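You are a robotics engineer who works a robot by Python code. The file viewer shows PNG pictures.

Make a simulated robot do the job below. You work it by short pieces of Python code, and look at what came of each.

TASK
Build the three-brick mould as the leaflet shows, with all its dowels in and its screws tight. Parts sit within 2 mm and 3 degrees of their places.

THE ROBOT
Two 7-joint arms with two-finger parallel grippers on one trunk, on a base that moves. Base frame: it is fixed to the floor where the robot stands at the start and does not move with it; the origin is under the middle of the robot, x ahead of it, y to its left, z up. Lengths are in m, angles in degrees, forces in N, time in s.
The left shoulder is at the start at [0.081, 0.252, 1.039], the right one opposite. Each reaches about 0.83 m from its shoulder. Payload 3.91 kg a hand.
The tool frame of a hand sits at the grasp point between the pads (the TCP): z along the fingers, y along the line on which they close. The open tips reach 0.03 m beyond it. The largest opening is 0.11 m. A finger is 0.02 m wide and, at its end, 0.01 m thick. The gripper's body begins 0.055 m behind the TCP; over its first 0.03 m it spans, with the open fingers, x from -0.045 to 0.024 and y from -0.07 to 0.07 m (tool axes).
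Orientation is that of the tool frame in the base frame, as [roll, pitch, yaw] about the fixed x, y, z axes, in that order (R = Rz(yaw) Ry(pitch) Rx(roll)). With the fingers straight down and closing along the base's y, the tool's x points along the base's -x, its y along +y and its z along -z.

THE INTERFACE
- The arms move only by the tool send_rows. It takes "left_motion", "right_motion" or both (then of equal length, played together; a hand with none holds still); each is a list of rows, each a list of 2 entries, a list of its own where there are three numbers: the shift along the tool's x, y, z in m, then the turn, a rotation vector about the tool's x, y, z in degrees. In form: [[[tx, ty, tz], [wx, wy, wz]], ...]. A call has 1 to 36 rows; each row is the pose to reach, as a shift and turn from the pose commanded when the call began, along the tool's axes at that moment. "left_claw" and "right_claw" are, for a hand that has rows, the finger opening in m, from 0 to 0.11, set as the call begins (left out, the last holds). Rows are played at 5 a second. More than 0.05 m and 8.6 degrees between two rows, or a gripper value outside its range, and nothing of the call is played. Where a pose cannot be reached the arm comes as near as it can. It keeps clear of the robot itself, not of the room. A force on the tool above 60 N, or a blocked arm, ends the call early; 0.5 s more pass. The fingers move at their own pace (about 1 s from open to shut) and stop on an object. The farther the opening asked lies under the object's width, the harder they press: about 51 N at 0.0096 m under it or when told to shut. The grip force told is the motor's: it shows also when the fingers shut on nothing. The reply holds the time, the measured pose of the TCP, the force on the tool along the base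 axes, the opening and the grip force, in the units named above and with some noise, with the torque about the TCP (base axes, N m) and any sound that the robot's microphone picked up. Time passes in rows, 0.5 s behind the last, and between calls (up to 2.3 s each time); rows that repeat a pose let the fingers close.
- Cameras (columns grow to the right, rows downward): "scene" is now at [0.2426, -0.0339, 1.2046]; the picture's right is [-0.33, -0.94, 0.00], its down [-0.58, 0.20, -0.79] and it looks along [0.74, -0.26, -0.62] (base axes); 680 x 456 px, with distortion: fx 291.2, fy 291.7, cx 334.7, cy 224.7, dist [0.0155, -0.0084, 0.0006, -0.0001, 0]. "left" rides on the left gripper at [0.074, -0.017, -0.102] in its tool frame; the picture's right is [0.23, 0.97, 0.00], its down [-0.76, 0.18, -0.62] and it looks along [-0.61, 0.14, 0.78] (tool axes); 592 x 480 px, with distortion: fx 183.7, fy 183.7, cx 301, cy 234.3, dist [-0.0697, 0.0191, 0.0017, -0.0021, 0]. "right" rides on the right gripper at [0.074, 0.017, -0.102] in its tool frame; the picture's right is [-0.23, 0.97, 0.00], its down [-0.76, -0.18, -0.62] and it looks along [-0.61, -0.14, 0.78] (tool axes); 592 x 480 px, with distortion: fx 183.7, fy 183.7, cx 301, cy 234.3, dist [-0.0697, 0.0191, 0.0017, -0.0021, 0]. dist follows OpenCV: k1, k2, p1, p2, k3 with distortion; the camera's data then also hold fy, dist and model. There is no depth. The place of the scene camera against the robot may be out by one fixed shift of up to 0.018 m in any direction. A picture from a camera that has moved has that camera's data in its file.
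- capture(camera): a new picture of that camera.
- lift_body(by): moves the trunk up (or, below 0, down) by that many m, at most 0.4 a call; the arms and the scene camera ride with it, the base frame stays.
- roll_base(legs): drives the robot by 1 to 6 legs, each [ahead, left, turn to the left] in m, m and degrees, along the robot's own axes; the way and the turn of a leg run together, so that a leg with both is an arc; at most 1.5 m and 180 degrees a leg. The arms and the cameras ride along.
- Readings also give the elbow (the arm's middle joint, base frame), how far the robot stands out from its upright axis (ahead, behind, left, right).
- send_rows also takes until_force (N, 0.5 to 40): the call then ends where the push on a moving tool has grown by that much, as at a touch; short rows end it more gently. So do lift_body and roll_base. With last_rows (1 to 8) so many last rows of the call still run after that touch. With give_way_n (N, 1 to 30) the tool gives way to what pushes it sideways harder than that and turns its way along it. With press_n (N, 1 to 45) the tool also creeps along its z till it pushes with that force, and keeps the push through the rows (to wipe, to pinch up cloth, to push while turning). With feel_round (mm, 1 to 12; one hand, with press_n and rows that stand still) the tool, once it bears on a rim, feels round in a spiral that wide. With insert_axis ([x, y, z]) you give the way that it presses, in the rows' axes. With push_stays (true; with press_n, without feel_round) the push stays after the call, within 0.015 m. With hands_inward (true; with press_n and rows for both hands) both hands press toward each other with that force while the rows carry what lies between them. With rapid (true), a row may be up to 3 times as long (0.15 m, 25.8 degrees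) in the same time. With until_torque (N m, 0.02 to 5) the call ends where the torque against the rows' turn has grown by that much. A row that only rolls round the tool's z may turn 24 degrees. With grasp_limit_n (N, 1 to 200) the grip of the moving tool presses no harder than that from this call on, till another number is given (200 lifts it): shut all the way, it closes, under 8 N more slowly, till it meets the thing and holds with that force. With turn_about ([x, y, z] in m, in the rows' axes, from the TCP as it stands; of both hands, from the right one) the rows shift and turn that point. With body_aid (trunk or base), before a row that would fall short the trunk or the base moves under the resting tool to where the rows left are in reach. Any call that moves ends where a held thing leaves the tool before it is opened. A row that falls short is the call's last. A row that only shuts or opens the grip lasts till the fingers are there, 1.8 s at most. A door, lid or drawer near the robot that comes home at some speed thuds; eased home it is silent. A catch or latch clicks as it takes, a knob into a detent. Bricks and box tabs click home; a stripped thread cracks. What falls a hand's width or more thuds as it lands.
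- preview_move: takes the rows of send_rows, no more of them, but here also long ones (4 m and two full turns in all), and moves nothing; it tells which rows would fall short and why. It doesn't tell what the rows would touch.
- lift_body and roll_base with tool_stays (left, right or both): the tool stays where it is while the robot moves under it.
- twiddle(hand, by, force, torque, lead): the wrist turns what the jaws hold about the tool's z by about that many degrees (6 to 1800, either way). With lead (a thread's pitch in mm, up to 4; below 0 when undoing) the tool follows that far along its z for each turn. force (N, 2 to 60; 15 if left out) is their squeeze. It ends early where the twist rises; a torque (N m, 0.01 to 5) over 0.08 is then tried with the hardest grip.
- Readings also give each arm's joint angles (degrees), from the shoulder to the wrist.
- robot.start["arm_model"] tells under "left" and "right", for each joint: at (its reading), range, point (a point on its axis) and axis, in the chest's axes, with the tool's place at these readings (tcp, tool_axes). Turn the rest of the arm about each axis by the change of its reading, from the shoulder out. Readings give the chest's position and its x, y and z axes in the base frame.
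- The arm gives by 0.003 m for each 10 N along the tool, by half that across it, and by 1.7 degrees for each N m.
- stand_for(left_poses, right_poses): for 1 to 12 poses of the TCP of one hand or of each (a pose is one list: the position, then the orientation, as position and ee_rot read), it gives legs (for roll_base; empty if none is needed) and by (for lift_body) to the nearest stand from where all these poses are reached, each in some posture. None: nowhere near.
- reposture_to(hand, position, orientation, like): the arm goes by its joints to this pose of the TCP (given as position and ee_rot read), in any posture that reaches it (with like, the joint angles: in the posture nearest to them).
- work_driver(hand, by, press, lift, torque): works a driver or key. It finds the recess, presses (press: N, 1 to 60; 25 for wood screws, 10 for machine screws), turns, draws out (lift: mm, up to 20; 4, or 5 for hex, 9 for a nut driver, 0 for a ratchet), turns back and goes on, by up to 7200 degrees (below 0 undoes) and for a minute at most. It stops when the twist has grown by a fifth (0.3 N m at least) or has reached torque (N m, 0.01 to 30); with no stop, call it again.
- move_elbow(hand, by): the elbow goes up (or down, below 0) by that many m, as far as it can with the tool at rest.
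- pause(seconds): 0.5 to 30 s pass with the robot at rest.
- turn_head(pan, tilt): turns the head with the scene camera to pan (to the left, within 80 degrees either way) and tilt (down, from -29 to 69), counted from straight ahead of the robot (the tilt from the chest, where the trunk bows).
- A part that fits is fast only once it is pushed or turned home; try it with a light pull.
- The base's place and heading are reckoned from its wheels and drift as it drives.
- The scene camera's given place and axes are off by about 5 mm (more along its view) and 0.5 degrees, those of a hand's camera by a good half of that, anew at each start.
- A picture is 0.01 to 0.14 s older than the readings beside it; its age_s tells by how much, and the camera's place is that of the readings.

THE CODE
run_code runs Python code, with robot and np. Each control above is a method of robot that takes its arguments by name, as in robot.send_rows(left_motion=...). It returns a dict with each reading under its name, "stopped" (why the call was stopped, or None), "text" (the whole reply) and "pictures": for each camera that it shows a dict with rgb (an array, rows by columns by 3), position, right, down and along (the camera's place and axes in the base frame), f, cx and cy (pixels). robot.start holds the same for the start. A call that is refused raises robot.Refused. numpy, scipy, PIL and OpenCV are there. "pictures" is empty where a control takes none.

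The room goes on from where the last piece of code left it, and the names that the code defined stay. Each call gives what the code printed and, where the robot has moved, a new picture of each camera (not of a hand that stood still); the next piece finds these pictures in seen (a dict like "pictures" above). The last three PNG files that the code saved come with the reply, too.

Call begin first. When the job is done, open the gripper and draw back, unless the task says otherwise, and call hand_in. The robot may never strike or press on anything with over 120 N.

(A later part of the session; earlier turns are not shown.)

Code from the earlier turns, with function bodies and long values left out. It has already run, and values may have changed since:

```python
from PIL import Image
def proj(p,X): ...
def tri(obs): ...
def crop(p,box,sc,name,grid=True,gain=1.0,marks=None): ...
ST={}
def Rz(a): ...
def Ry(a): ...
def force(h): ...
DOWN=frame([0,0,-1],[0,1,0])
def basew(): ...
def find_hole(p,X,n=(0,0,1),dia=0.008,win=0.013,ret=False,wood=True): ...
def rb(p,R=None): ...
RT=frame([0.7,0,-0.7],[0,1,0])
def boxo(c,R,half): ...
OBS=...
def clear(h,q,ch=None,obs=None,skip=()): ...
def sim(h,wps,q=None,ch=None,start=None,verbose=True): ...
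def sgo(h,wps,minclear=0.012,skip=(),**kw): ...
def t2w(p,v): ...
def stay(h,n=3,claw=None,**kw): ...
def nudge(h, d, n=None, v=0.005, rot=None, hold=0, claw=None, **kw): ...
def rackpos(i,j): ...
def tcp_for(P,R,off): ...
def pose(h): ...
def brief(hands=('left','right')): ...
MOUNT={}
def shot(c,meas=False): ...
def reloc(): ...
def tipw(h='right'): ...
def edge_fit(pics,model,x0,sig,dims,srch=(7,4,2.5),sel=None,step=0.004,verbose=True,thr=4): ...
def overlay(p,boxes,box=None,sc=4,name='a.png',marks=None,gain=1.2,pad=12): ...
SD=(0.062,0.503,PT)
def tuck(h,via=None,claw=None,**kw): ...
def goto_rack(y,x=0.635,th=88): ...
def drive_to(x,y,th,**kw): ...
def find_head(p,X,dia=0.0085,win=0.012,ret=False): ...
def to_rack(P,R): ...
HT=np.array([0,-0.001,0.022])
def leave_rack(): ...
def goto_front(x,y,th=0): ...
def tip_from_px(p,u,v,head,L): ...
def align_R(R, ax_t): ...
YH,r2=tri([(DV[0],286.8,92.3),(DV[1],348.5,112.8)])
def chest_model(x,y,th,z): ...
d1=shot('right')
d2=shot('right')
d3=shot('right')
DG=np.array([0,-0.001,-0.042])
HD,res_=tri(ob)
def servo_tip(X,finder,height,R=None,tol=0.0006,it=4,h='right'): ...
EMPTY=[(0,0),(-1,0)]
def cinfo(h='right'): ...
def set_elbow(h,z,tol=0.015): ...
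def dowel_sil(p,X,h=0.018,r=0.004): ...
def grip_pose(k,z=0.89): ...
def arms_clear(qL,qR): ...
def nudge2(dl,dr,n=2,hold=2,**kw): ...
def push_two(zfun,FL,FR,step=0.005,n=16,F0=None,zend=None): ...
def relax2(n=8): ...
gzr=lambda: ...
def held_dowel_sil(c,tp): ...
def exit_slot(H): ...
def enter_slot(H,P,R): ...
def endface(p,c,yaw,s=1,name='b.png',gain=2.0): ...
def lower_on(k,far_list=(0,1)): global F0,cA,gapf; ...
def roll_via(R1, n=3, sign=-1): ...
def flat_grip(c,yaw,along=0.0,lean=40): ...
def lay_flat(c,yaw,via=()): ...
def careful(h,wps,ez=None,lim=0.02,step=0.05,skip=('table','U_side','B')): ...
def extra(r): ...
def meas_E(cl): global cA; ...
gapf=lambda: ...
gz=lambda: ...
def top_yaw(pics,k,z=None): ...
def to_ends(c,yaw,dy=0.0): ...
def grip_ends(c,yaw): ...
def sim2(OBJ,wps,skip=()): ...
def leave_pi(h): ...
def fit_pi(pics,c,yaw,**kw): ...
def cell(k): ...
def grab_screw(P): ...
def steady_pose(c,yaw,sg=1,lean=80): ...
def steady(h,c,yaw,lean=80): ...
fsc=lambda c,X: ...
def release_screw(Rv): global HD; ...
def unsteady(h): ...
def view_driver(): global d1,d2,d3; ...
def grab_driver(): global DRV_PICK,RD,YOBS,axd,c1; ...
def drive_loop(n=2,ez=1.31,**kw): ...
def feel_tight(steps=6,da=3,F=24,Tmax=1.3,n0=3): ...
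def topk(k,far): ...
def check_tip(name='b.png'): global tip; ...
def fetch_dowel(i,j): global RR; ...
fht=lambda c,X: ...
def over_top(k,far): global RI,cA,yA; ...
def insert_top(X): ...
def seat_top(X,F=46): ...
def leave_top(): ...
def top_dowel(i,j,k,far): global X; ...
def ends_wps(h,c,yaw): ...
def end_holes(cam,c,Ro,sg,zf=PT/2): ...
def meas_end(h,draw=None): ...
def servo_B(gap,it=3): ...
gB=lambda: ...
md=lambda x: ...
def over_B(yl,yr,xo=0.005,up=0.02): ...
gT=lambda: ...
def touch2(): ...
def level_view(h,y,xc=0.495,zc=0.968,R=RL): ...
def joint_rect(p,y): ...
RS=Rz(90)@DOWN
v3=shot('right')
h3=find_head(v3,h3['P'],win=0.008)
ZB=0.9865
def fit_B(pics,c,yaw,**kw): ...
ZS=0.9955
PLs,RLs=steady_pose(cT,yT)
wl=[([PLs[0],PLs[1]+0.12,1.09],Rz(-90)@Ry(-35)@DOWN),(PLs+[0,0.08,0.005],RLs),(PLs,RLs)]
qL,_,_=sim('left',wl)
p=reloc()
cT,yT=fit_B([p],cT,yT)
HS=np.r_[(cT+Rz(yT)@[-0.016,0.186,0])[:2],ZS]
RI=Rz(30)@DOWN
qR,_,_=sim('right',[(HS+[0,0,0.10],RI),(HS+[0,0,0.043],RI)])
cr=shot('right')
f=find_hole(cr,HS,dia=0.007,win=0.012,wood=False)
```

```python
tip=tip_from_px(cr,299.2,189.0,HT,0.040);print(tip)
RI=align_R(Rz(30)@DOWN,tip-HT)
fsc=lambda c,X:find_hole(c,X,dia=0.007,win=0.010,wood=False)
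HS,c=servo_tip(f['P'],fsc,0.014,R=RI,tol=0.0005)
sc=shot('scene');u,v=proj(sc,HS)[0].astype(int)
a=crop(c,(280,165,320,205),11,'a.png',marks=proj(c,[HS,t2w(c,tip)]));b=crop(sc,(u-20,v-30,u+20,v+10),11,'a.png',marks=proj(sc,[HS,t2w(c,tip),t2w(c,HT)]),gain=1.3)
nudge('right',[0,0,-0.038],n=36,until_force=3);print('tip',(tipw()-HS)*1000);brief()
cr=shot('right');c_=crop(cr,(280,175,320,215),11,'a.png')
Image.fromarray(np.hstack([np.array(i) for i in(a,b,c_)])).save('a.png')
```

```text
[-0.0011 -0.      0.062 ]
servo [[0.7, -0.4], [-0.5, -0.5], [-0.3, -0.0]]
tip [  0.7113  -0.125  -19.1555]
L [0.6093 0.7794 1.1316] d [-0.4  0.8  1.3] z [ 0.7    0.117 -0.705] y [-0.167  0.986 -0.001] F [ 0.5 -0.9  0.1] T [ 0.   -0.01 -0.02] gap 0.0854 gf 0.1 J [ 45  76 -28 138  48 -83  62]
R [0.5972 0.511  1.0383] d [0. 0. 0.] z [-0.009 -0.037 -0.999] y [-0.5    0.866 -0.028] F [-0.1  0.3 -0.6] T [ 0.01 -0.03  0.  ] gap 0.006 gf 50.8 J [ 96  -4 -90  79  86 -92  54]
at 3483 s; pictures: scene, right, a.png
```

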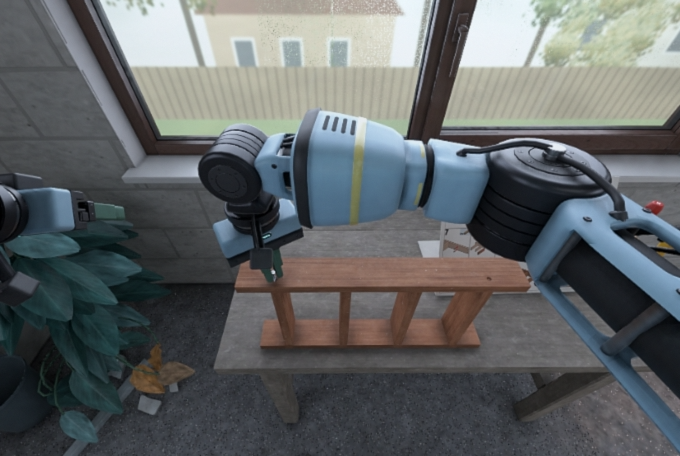

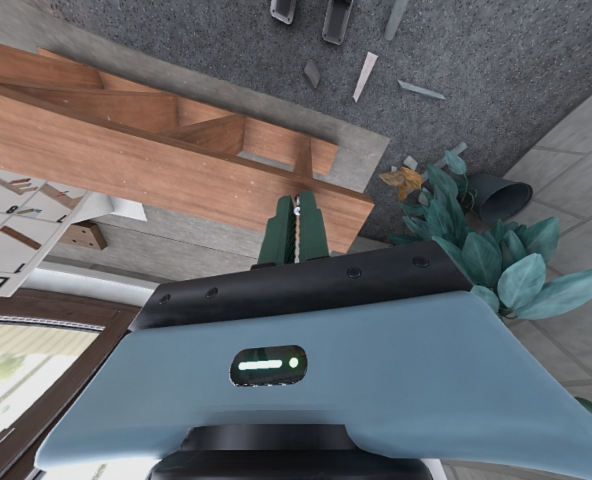

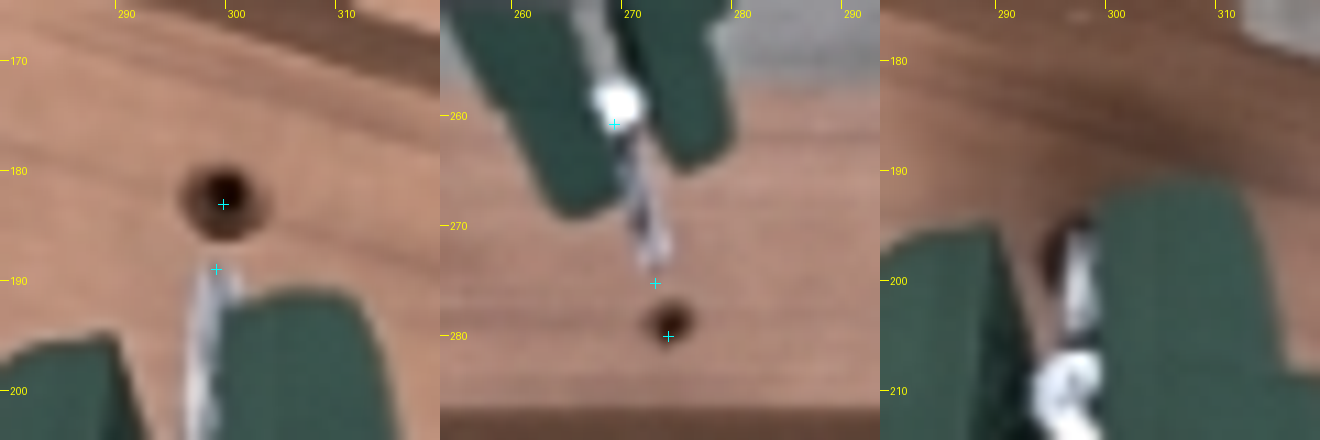

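```python
r=nudge('right',[0,0,-0.004],n=6,until_force=2.5);print(np.round((tipw()-HS)*1000,1),r['stopped'] is not None)
release_screw(Rz(30)@DOWN)
HS3=HS.copy();HD3=HD.copy()
```

```text
[  0.6  -0.2 -19.2] True
[0.5969 0.5109 1.0165] [0.5967 0.5096 1.0165] [0.5974 0.5103 1.0145] [array([-0.74,  0.16]), array([ 0.63, -0.13])] height 19.0 [0.5969 0.5094 0.9955]
at 3489 s; pictures: scene, right, a.png
```

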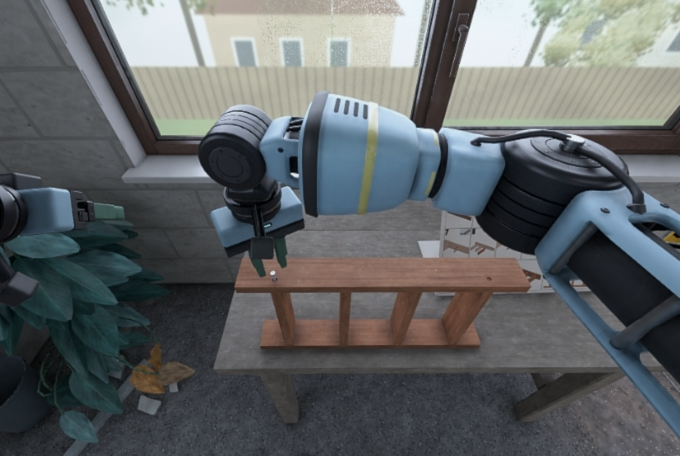

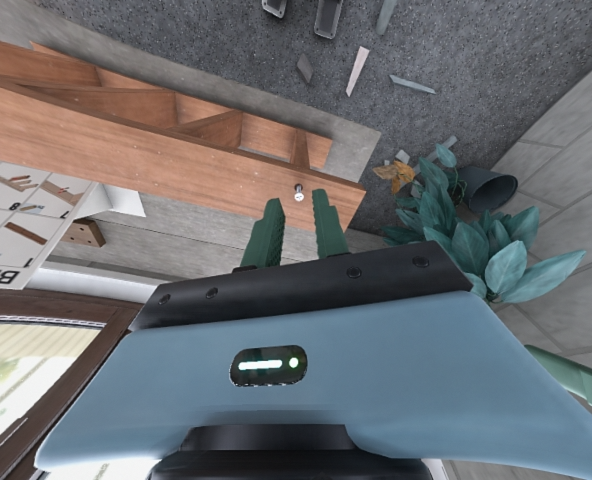

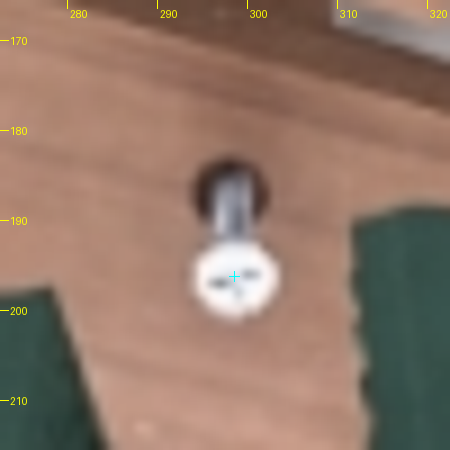

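```python
OBS['scr3']=OBS.pop('scr')
tuck('right',via=[(HS+[0.02,-0.03,0.15],Rz(20)@Ry(-10)@DOWN),([0.68,0.25,1.17],Ry(-35)@DOWN)],claw=0.03);set_elbow('right',1.12)
tuck('left',claw=0.085);set_elbow('left',1.12)
ok=True
for xx,yy in((0.2,0.3),(0.21,0.2),(0.22,0.1),(0.24,-0.1),(0.24,-0.35)):
    ch=chest_model(xx,yy,0,1.25);a_,b_=clear('left',ST['left_joint angles'],ch),clear('right',ST['right_joint angles'],ch);print(a_,b_);ok&=min(a_[0],b_[0])>0.04
assert ok
goto_rack(-0.85)
S0=rackpos(-2,0);SH_=S0*[1,1,0]+[0,0,0.785]
to_rack([S0[0]+0.02,S0[1]+0.03,0.86],RS);cinfo();v1=shot('right');h1=find_head(v1,SH_);print(h1,S0)
q,_,_=sim('right',[(tcp_for(h1['P'],RS,HT),RS)]);print(clear('right',q,skip=('table',)))
```

```text
(resync right 4.7 mm)
(0.102, 'scr3', 'cam') (0.117, 'U_B', 'cam')
(0.108, 'scr3', 'cam') (0.153, 'U_B', 'cam')
(0.108, 'U_B', 'cam') (0.214, 'U_B', 'body')
(0.105, 'U_B', 'cam') (0.223, 'yel', 'body')
(0.13, 'U_B', 'up') (0.25, 'yel', 'body')
reloc shift [1.8 4.2] rot 0.22 inl 27 / 27 med 0.15
reloc shift [-1.4  1.4] rot 0.10 inl 28 / 28 med 0.21
at [ 0.6327 -0.848  87.7866]
clear (0.05, 'leaf', 'body') [ 1.07 -0.62  1.09] [ 62.  35. -52.  60.  57. -86.  13.]
{'P': array([ 1.0019, -0.3452,  0.785 ]), 'uv': array([310.4344, 145.7073]), 'd': np.float64(0.008754942637907846)} [ 1.0004 -0.3434  0.7625]
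sim right err 0.0000 margin 30 clear (0.038, 'block', 'body') q [ 55.  36. -52.  65.  55. -81.  18.]
(0.038, 'block', 'body')
at 3516 s; pictures: scene, right, left
```

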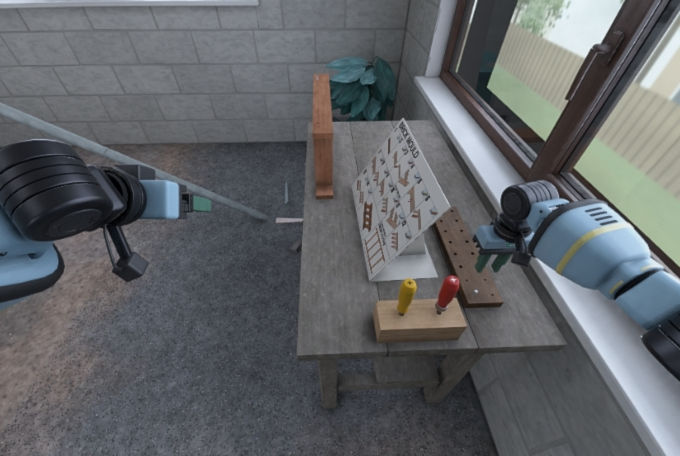

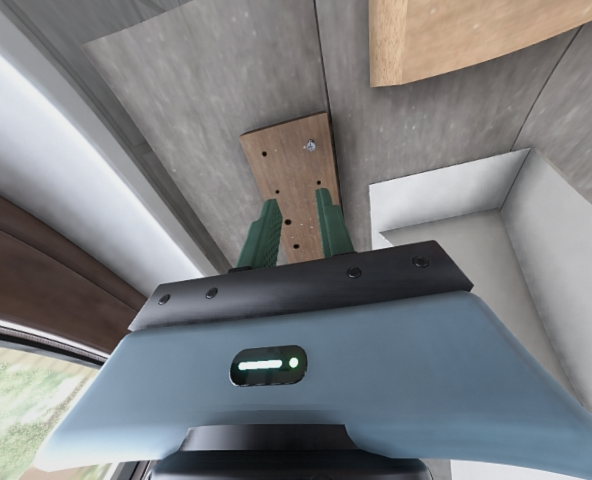

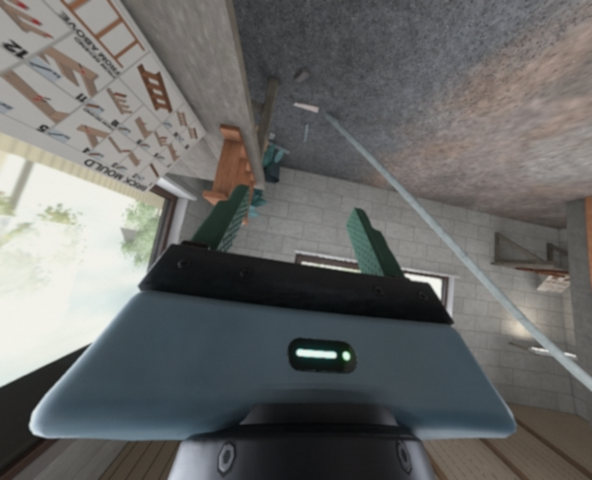

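```python
sgo('right',[(tcp_for(h1['P']+[0,0,0.022],RS,HT),RS)],hold=2,skip=('table',),claw=0.022,v=0.012,until_force=6);stay('right',2);v3=shot('right');h3=find_head(v3,h1['P'],win=0.008);print(h3);cinfo()
assert np.linalg.norm(h3['P']-h1['P'])<0.004
grab_screw(h3['P']);EMPTY.append((-2,0))
```

```text
{'P': array([ 1.001 , -0.3446,  0.785 ]), 'uv': array([298.829 , 196.6099]), 'd': np.float64(0.008737473496516048)}
clear (0.046, 'red', 'body') [ 1.07 -0.64  1.07] [ 55.  37. -52.  68.  56. -84.  19.]
R [ 1.0002 -0.3456  0.8067] d [ 0.2 -1.  -0.3] z [-0.002  0.003 -1.   ] y [-1.     0.004  0.002] F [ 0.3  0.5 -0.2] T [ 0.02 -0.04  0.02] gap 0.0061 gf 50.6 J [ 54  36 -52  65  55 -81  18]
R [ 1.     -0.3461  0.8478] d [ 0.  -0.9  0.5] z [-0.002  0.003 -1.   ] y [-1.     0.004  0.002] F [ 0.3  0.2 -0.5] T [0.03 0.02 0.  ] gap 0.0061 gf 50.8 J [ 56  38 -50  71  56 -86  20]
at 3525 s; pictures: scene, right, a.png
```

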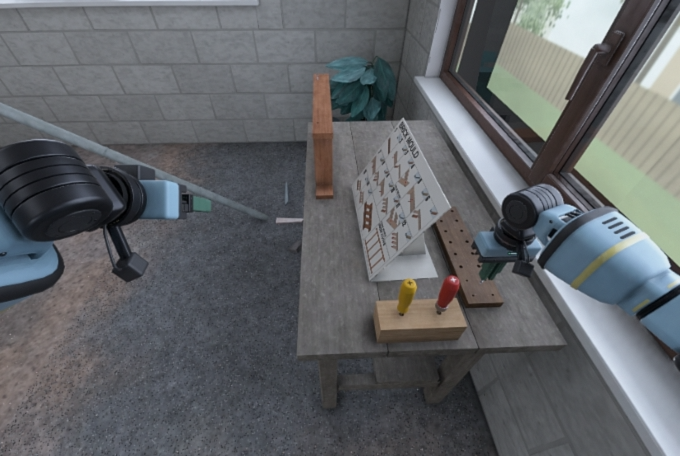

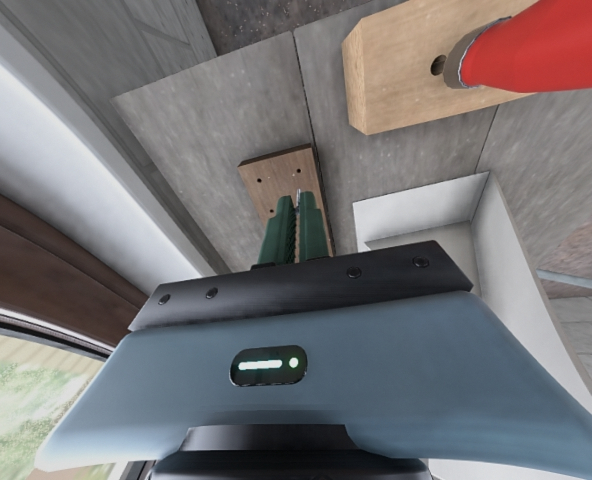

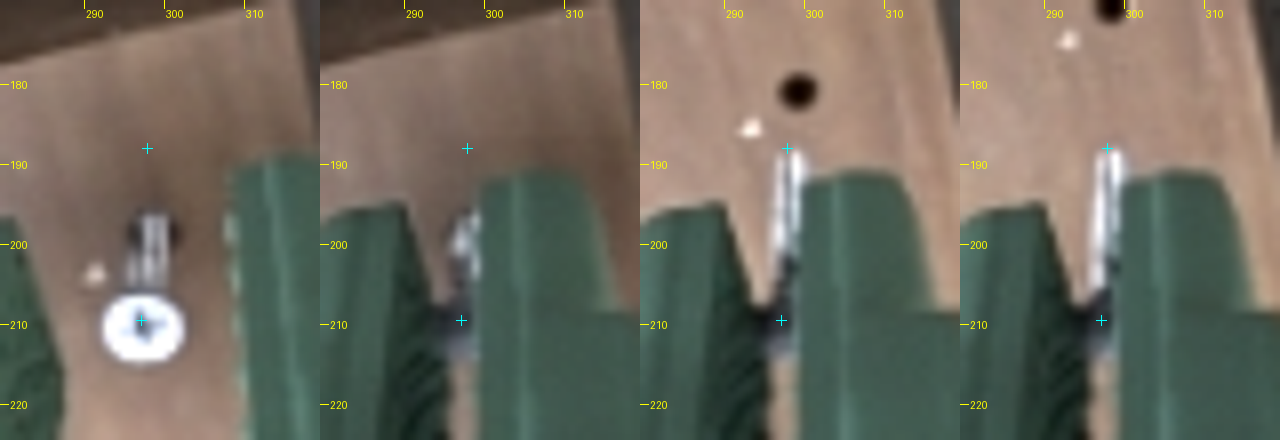

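```python
leave_rack();p=goto_front(0.205,0.30)
cT,yT=fit_B([p],cT,yT);OBS['U_B']=boxo(cT,Rz(yT),np.array(SD)/2);HS=np.r_[(cT+Rz(yT)@[-0.016,-0.186,0])[:2],ZS];print(HS)
sgo('right',[([0.64,0.09,1.17],Rz(15)@Ry(-25)@DOWN)]);set_elbow('right',1.22)
RI=Rz(30)@DOWN
qR,_,_=sim('right',[(HS+[0,0,0.10],RI),(HS+[0,0,0.043],RI)]);print(arms_clear(ST['left_joint angles'],qR))
sgo('right',[(HS+[0,0,0.10],RI)],hold=1);cinfo()
cr=shot('right');f=find_hole(cr,HS,dia=0.007,win=0.012,wood=False);print(f)
crop(cr,(275,155,325,215),12,'a.png',marks=proj(cr,[HS]))
```

```text
reloc shift [8.7 0.2] rot -0.44 inl 13 / 13 med 0.16
at [0.2114 0.2945 0.3461]
edge fit [0.6175 0.3236 0.8666] n 407 med 0.18
[0.6043 0.1374 0.9955]
sim right err 0.0000 margin 8 clear (0.088, 'U_B', 'body') q [  81.   39.  -72.  115.   80. -101.   43.]
(0.273, 'body', 'body')
clear (0.147, 'U_B', 'body') [ 0.49 -0.15  1.23] [  93.   40.  -75.  115.   89. -102.   45.]
{'uv': array([301.3728, 172.4755]), 'P': array([0.6023, 0.1383, 0.9955]), 'd': np.float64(0.007972459976267008), 'dist': np.float64(0.21712856351578824), 'ca': np.float64(0.9379598736293842), 'im': None}
at 3547 s; pictures: scene, right, left, a.png
```

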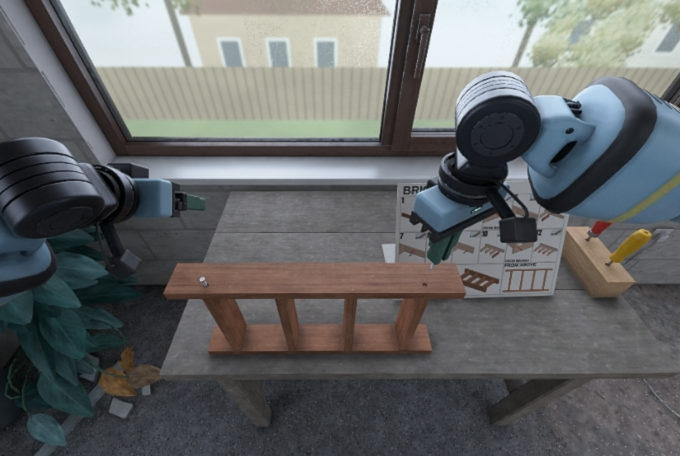

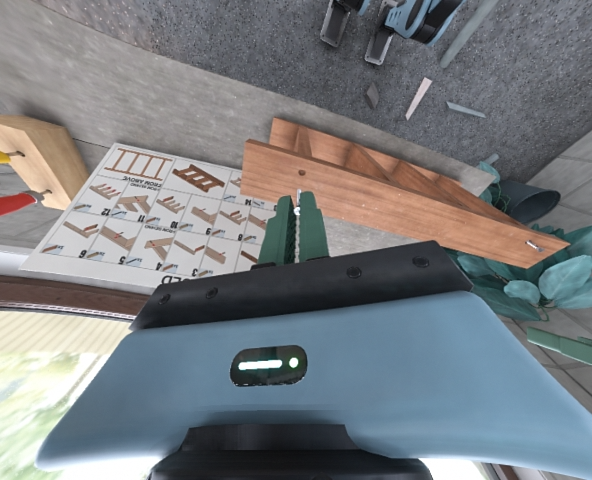

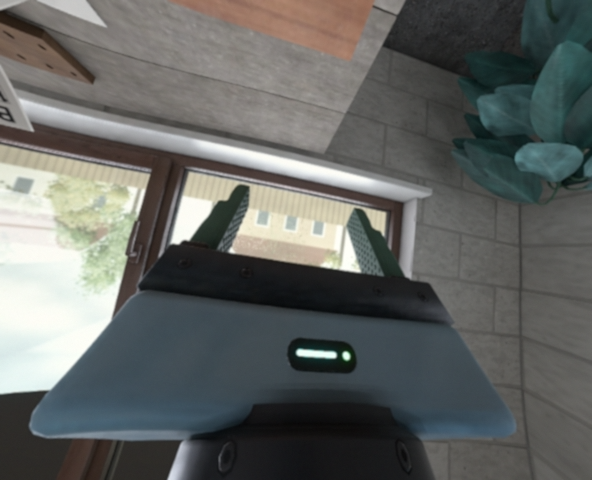

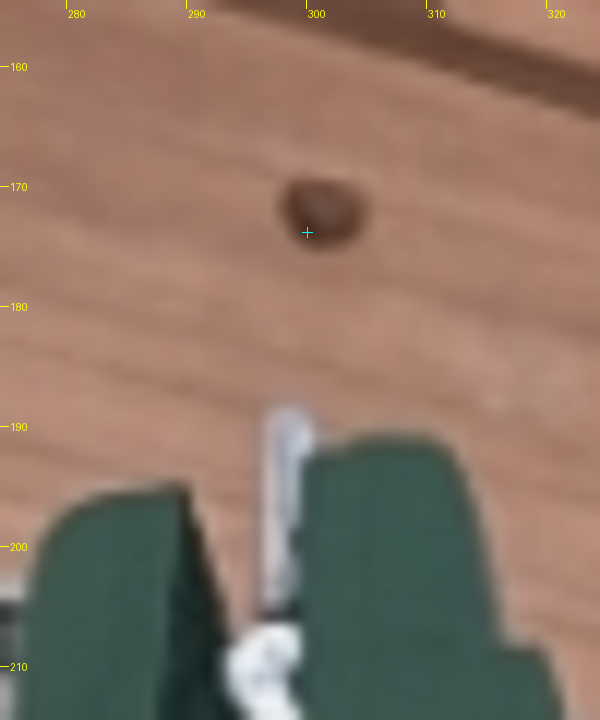

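```python
HS=f['P'].copy()
def cam_over(h,X,hgt,R):
    return X+[0,0,hgt]-R@MOUNT[h][0]
Rv=Rz(30)@Ry(-35)@DOWN
P=cam_over('right',HS,0.10,Rv);print(P, P+Rv@[0,0,0.064])
Rv2=Rz(20)@Ry(-60)@DOWN
P2=cam_over('right',HS,0.06,Rv2);print(P2, P2+Rv2@[0,0,0.064])
sim('right',[(P,Rv)]);sim('right',[(P,Rv),(P2,Rv2)])
sgo('right',[(P,Rv)],hold=2);w1=shot('right');cinfo()
u,v=proj(w1,HS)[0].astype(int);crop(w1,(u-20,v-20,u+20,v+20),14,'a.png',gain=1.3,marks=None)
```

```text
[0.7144 0.181  1.0525] [0.7462 0.1993 1.0001]
[0.7267 0.1633 1.0666] [0.7788 0.1822 1.0346]
sim right err 0.0000 margin 19 clear (0.077, 'U_B', 'cam') q [ 82.  41. -76. 112.  56. -70.  42.]
sim right err 0.0000 margin 19 clear (0.032, 'U_B', 'cam') q [ 71.  46. -73. 121.  20. -61.  63.]
clear (0.079, 'U_B', 'cam') [ 0.48 -0.15  1.18] [ 82.  40. -76. 112.  56. -70.  42.]
at 3549 s; pictures: scene, right, a.png
```

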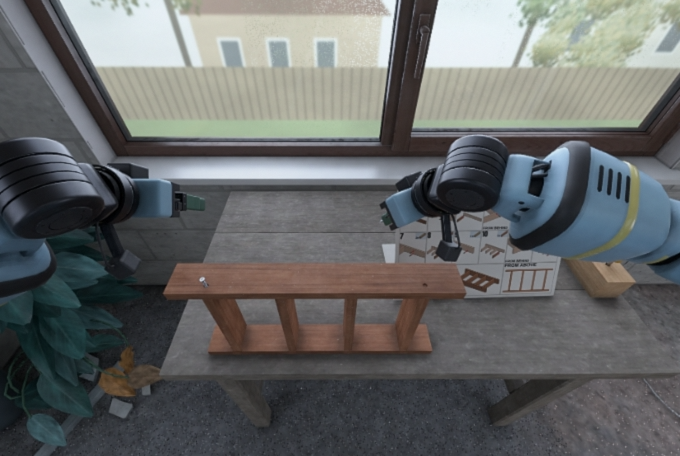

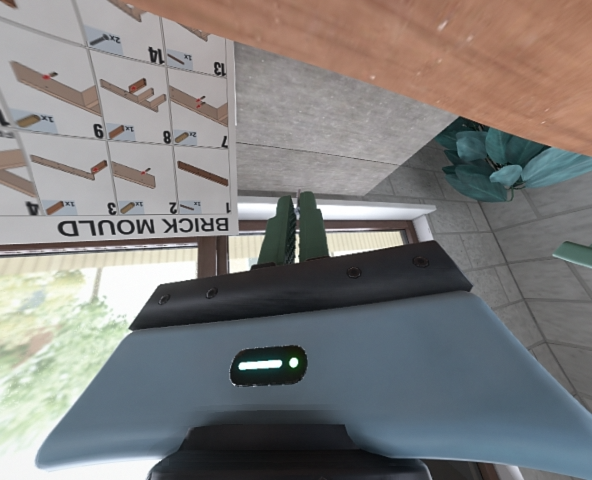

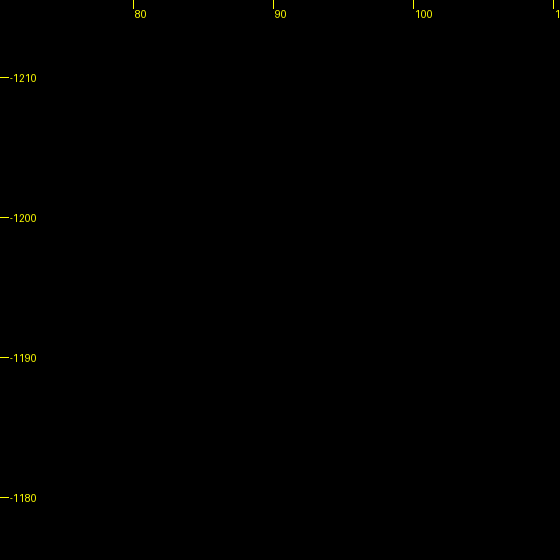

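```python
Rv=Rz(10)@DOWN
P=cam_over('right',HS,0.135,Rv);print(P,P+Rv@[0,0,0.064])
sgo('right',[(P+[0.005,0,0.06],Rv),(P,Rv)],hold=2,v=0.015);w1=shot('right');cinfo()
u,v=proj(w1,HS)[0].astype(int);print(u,v);crop(w1,(u-20,v-20,u+20,v+20),14,'a.png',gain=1.3,marks=None)
```

```text
[0.6769 0.1321 1.0274] [0.6769 0.1321 0.9634]
clear (0.082, 'U_B', 'body') [ 0.5  -0.12  1.19] [ 86.  35. -77.  98.  80. -96.  51.]
301 92
at 3552 s; pictures: scene, right, a.png
```

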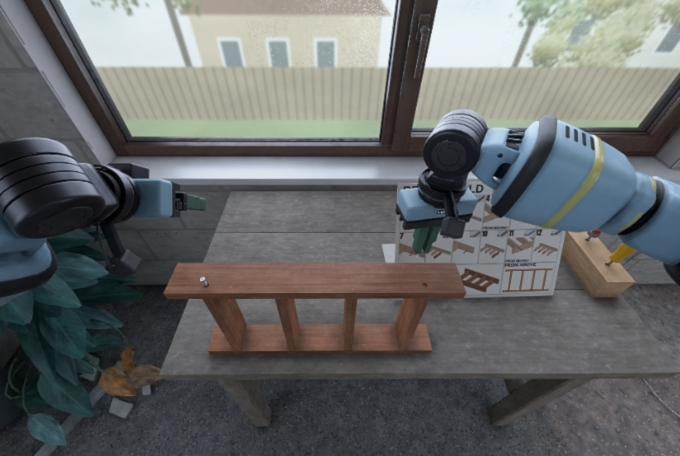

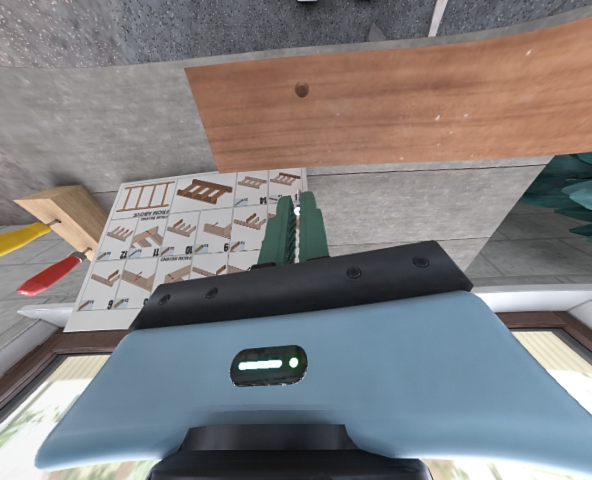

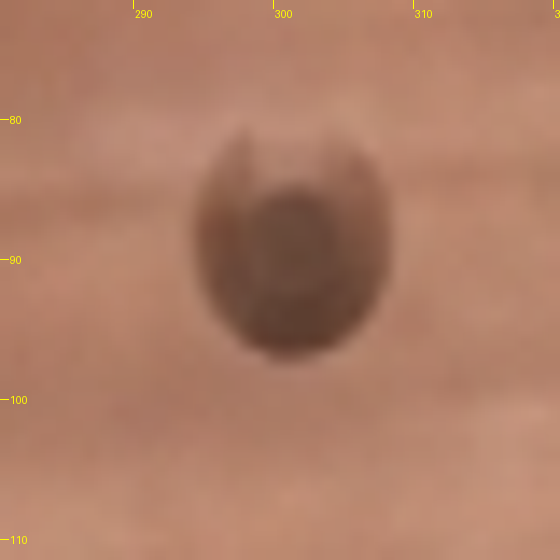

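```python
RI=Rz(30)@DOWN
sgo('right',[(pose('right')[0]+[0.004,0,0.07],Rv),(HS+[0,0,0.10],RI)],hold=2,v=0.02);cr=shot('right')
f=find_hole(cr,HS,dia=0.007,win=0.012,wood=False);print(f)
tip=tip_from_px(cr,298.6,188.8,HT,0.040);print(tip)
RI=align_R(Rz(30)@DOWN,tip-HT)
HS,c=servo_tip(f['P'],fsc,0.014,R=RI,tol=0.0005)
sc=shot('scene');u,v=proj(sc,HS)[0].astype(int)
a=crop(c,(280,165,320,205),11,'a.png',marks=proj(c,[HS,t2w(c,tip)]));b=crop(sc,(u-20,v-30,u+20,v+10),11,'a.png',marks=proj(sc,[HS,t2w(c,tip),t2w(c,HT)]),gain=1.3)
r=nudge('right',[0,0,-0.038],n=36,until_force=3);print('tip',(tipw()-HS)*1000,r['stopped']);brief('right')
cr=shot('right');c_=crop(cr,(280,175,320,215),11,'a.png')
Image.fromarray(np.hstack([np.array(i) for i in(a,b,c_)])).save('a.png')
```

```text
{'uv': array([299.1017, 174.2457]), 'P': array([0.6025, 0.1385, 0.9955]), 'd': np.float64(0.007807862025030898), 'dist': np.float64(0.21623953402354215), 'ca': np.float64(0.937133315097645), 'im': None}
[-0.0008 -0.0006  0.062 ]
servo [[-0.4, -0.2]]
tip [  0.8933   0.5707 -13.589 ] stopped in row 28 (right hand): the force on the tool changed by as much as was asked; the commanded pose now lies on the row's line, as far along as the tool got
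R [0.6029 0.1402 1.0439] d [0. 0. 0.] z [-0.016 -0.015 -1.   ] y [-0.499  0.866 -0.005] F [ 0.4  0.1 -1.5] T [-0.02  0.01 -0.01] gap 0.0061 gf 50.7 J [ 88  39 -79 114  84 -98  44]
at 3561 s; pictures: scene, right, a.png
```

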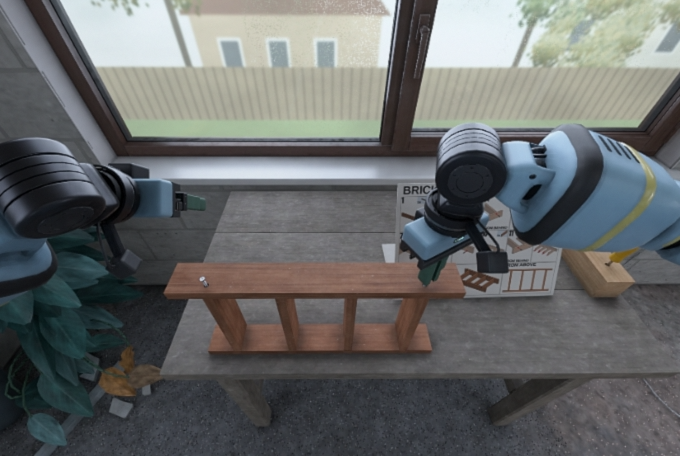

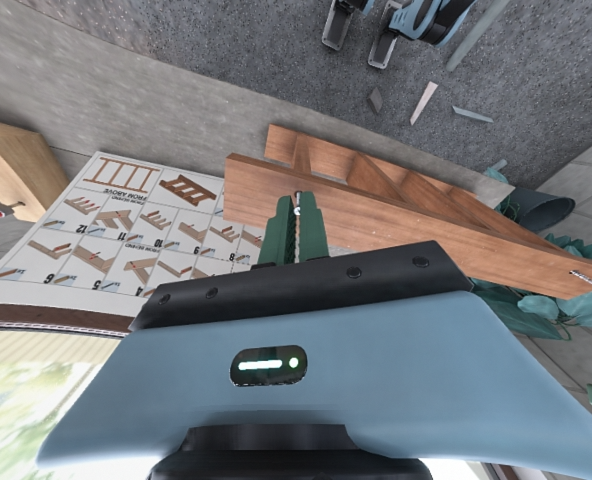

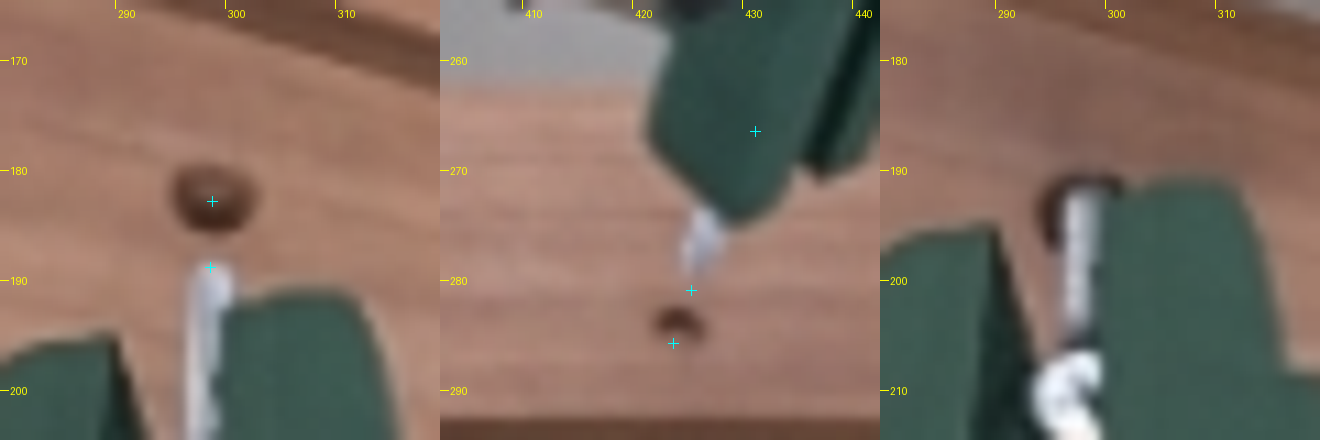

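```python
for i in range(4):
    F=force('right');e=(HS-tipw())*[1,1,0]
    nudge('right',e*0.7+[0,0,0.0006],n=1,hold=2)
    r=nudge('right',[0,0,-0.010],n=12,until_force=3.5);d=(tipw()-HS)*1000;print(np.round(d,1),force('right'),r['stopped'] is not None)
    if d[2]<-18.3:break
cr=shot('right');sc=shot('scene');u,v=proj(sc,HS)[0].astype(int)
Image.fromarray(np.hstack([np.array(crop(cr,(280,175,320,215),11,'a.png')),np.array(crop(sc,(u-20,v-30,u+20,v+10),11,'a.png',gain=1.3))])).save('a.png')
```

```text
[  2.   -0.1 -14.3] [0.1105 0.3432 0.1   ] True
[ -1.2  -0.3 -19.7] [ 0.7267 -0.7293 -0.6   ] True
at 3566 s; pictures: scene, right, a.png
```

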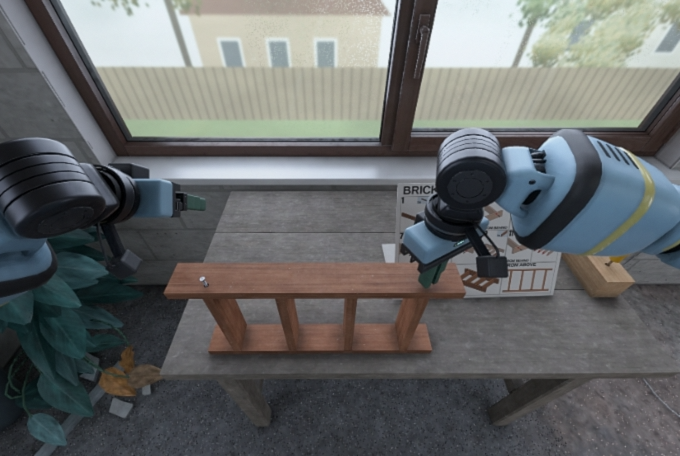

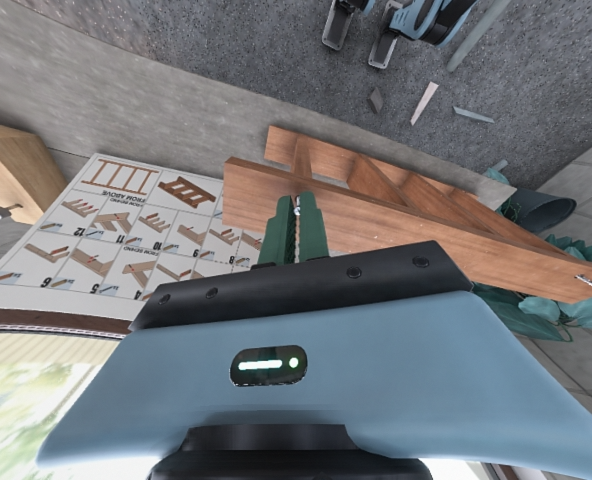

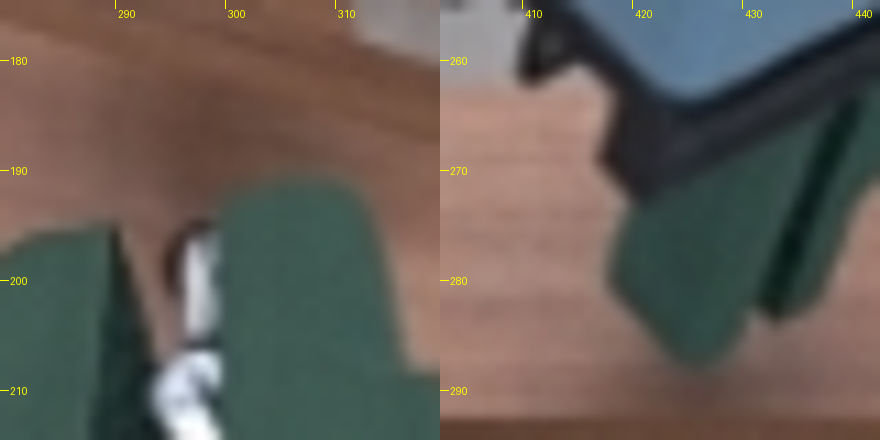

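```python
release_screw(Rz(30)@DOWN)
HS4=HS.copy();HD4=HD.copy();OBS['scr4']=OBS.pop('scr')
import shutil;shutil.copy('a.png','b.png')
tuck('right',via=[(HS+[0.02,-0.02,0.15],Rz(20)@Ry(-10)@DOWN)],claw=0.06);set_elbow('right',1.12);set_elbow('left',1.12)
ok=True
for xx,yy in((0.215,0.25),(0.22,0.2),(0.225,0.1),(0.235,0.0)):
    ch=chest_model(xx,yy,0,1.25);a_,b_=clear('left',ST['left_joint angles'],ch),clear('right',ST['right_joint angles'],ch);print(a_,b_);ok&=min(a_[0],b_[0])>0.04
assert ok
p=goto_front(0.235,0.0)
view_driver()
```

```text
[0.6028 0.1389 1.0165] [0.6018 0.14   1.0165] [0.6025 0.1395 1.0158] [array([ 0.93, -0.27]), array([-0.79,  0.22])] height 20.3 [0.602  0.1386 0.9955]
(0.091, 'scr3', 'cam') (0.119, 'U_B', 'cam')
(0.103, 'scr3', 'cam') (0.147, 'U_B', 'cam')
(0.105, 'U_B', 'cam') (0.212, 'U_B', 'body')
(0.104, 'U_B', 'cam') (0.232, 'yel', 'body')
reloc shift [ 0.4 -2.3] rot -0.05 inl 17 / 17 med 0.11
at [ 0.236  -0.0059  0.1966]
[[306.829  142.1759]]
[[300.1951 190.0147]]
[[314.2531 205.181 ]]
at 3586 s; pictures: scene, right, left, b.png, a.png
```

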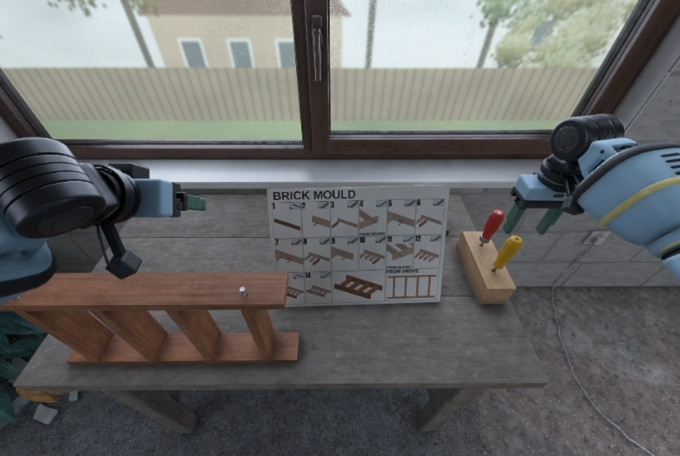

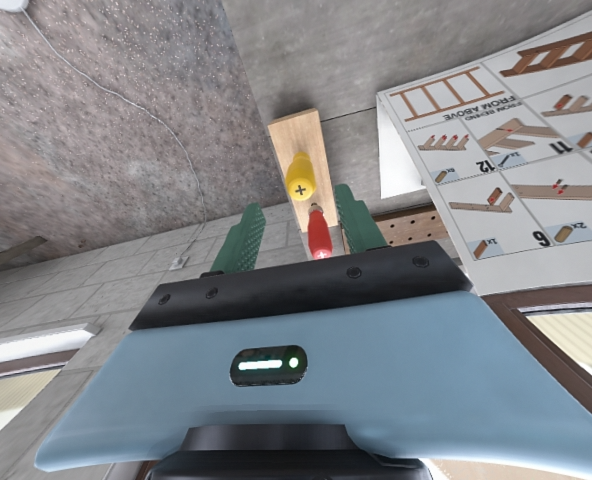

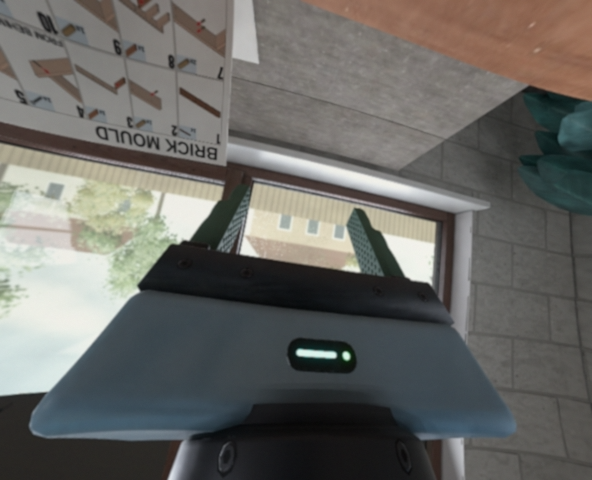

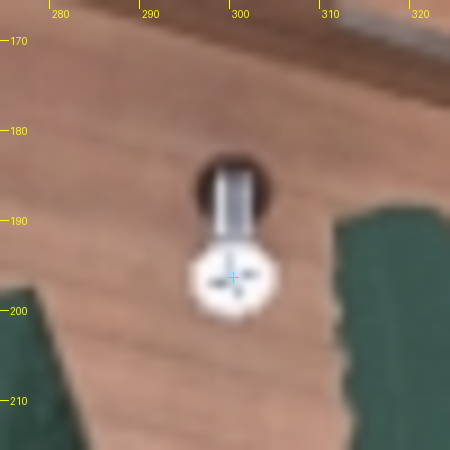

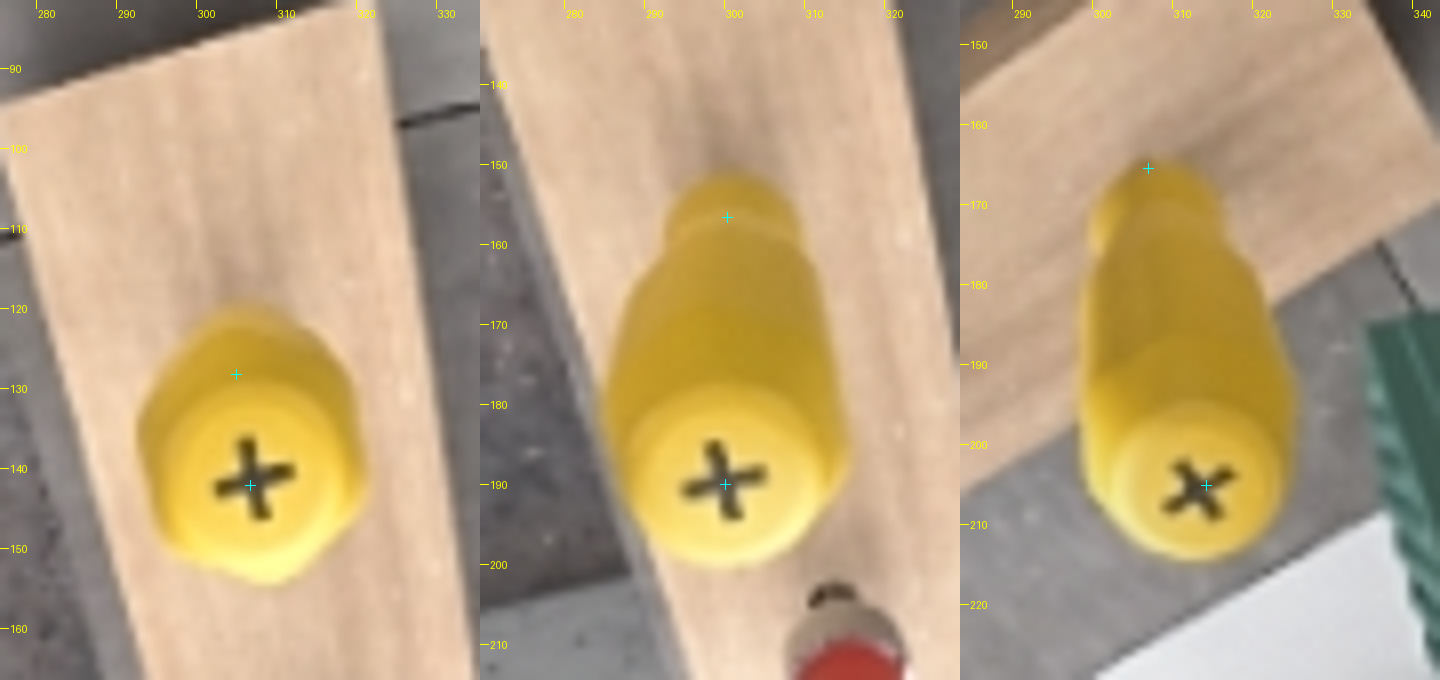

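```python
YT,r1=tri([(d1,307.4,141.3),(d2,300.0,189.5),(d3,313.4,205.7)]);print(YT,r1,YH,DG)
grab_driver()
```

```text
[ 0.7881 -0.4152  0.9363] [array([-0.28,  0.82]), array([0.52, 0.3 ]), array([ 0.84, -0.56])] [ 0.7931 -0.4167  0.8081] [ 0.    -0.001 -0.042]
[-0.0387  0.0116  0.9992]
R [ 0.7887 -0.4157  0.8953] d [-0.6 -0.6  0.6] z [ 0.042 -0.018 -0.999] y [-0.018  1.    -0.019] F [1.1 0.2 0.2] T [-0.    0.05 -0.02] gap 0.0551 gf 0.0 J [ 62  38 -46  61  55 -88  10]
R [ 0.7886 -0.4152  0.8952] d [-0.7 -0.1  0.5] z [ 0.042 -0.011 -0.999] y [-0.019  1.    -0.012] F [0.2 1.9 0.1] T [0.26 0.   0.01] gap 0.0267 gf 51.0 J [ 62  38 -46  61  55 -88  10]
R [ 0.7867 -0.415   0.9798] d [ 0.4 -0.5  0.1] z [ 0.032 -0.015 -0.999] y [-0.008  1.    -0.016] F [ 0.4 -0.3 -0.1] T [-0.04 -0.   -0.04] gap 0.0267 gf 51.1 J [ 66  42 -43  69  57 -99  14]
at 3596 s; pictures: scene, right, a.png
```

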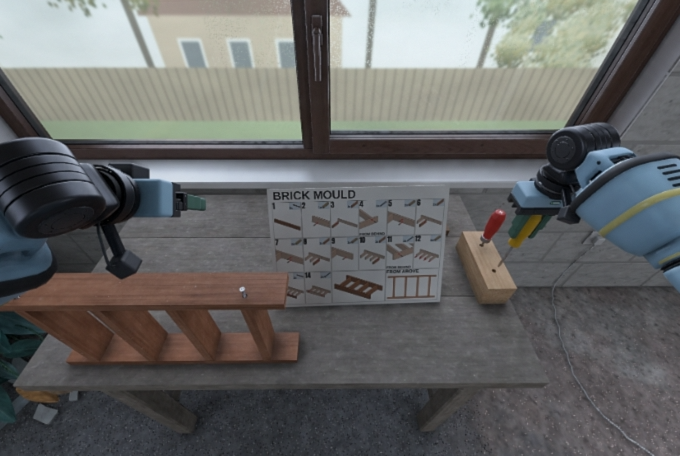

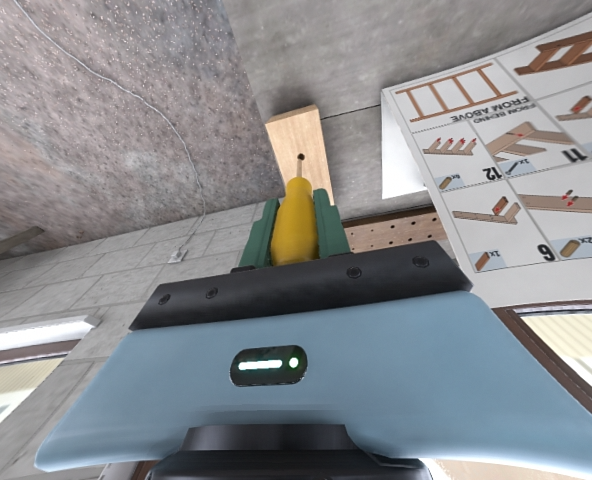

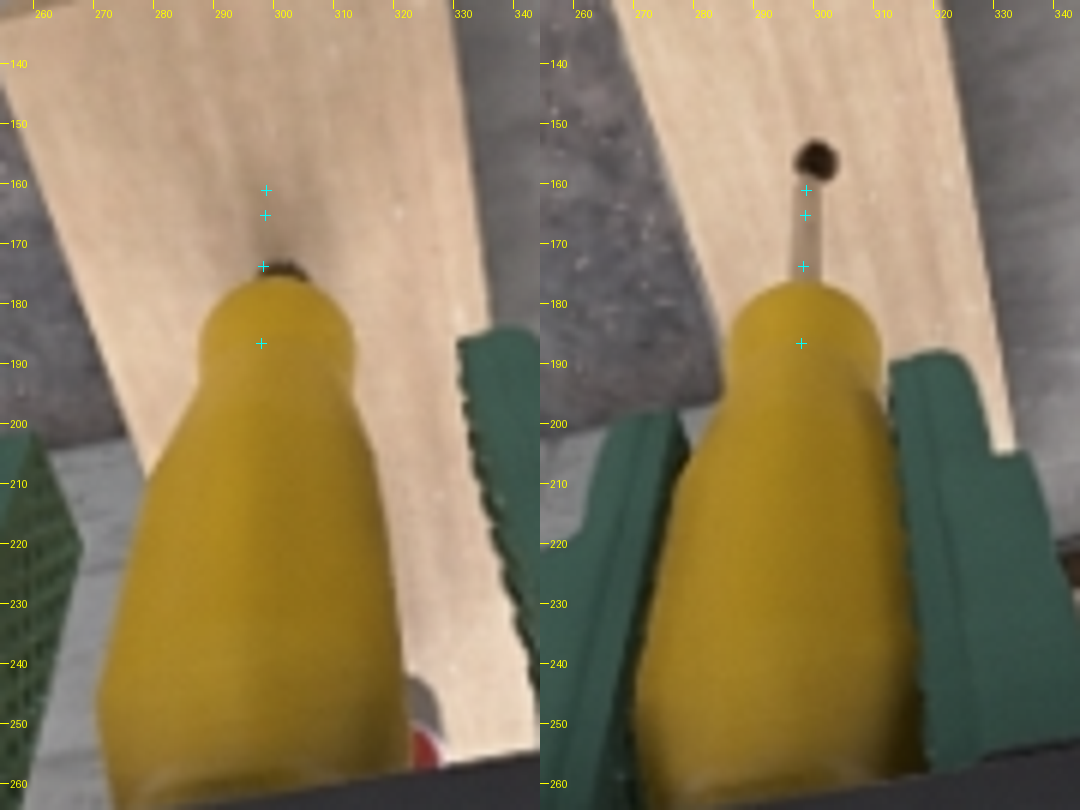

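```python
tip=np.array([0.003,-0.0003,0.149])
sgo('right',[([0.77,-0.41,1.10],Ry(-5)@DOWN),([0.68,-0.27,1.21],Ry(-10)@DOWN)]);set_elbow('right',1.24)
sgo('right',[(rb([0.42,-0.22,1.24]),Ry(-15)@DOWN)],hold=2);cinfo();print(tipw())
cr=shot('right');crop(cr,(280,140,320,185),12,'b.png')
p=goto_front(0.19,0.41)
cT,yT=fit_B([p],cT,yT);OBS['U_B']=boxo(cT,Rz(yT),np.array(SD)/2)
HS=np.r_[(cT+Rz(yT)@[-0.016,0.186,0])[:2],ZS];print(HS,HS3)
PLs,RLs=steady_pose(cT,yT)
wl=[([PLs[0],PLs[1]+0.12,1.09],Rz(-90)@Ry(-35)@DOWN),(PLs+[0,0.08,0.005],RLs),(PLs,RLs)]
qL,_,_=sim('left',wl)
print('left fingertip y vs screw',(PLs+RLs@[0,0,0.03])[1]-HS[1])
```

```text
clear (0.363, 'leaf', 'body') [ 0.49 -0.48  1.29] [ 106.   46.  -67.  113.   91. -108.   66.]
[ 0.6932 -0.225   1.0946]
reloc shift [0.7 8.3] rot -0.18 inl 15 / 15 med 0.20
at [0.1799 0.4074 0.6185]
edge fit [0.6178 0.3242 0.8462] n 408 med 0.09
[0.5991 0.5099 0.9955] [0.5969 0.5094 0.9955]
sim left err 0.0000 margin 13 clear (0.035, 'U_B', 'body') q [ 34.  40. -32.  92. 123. -65. -81.]
left fingertip y vs screw 0.02746119722271778
at 3606 s; pictures: scene, right, left, b.png
```

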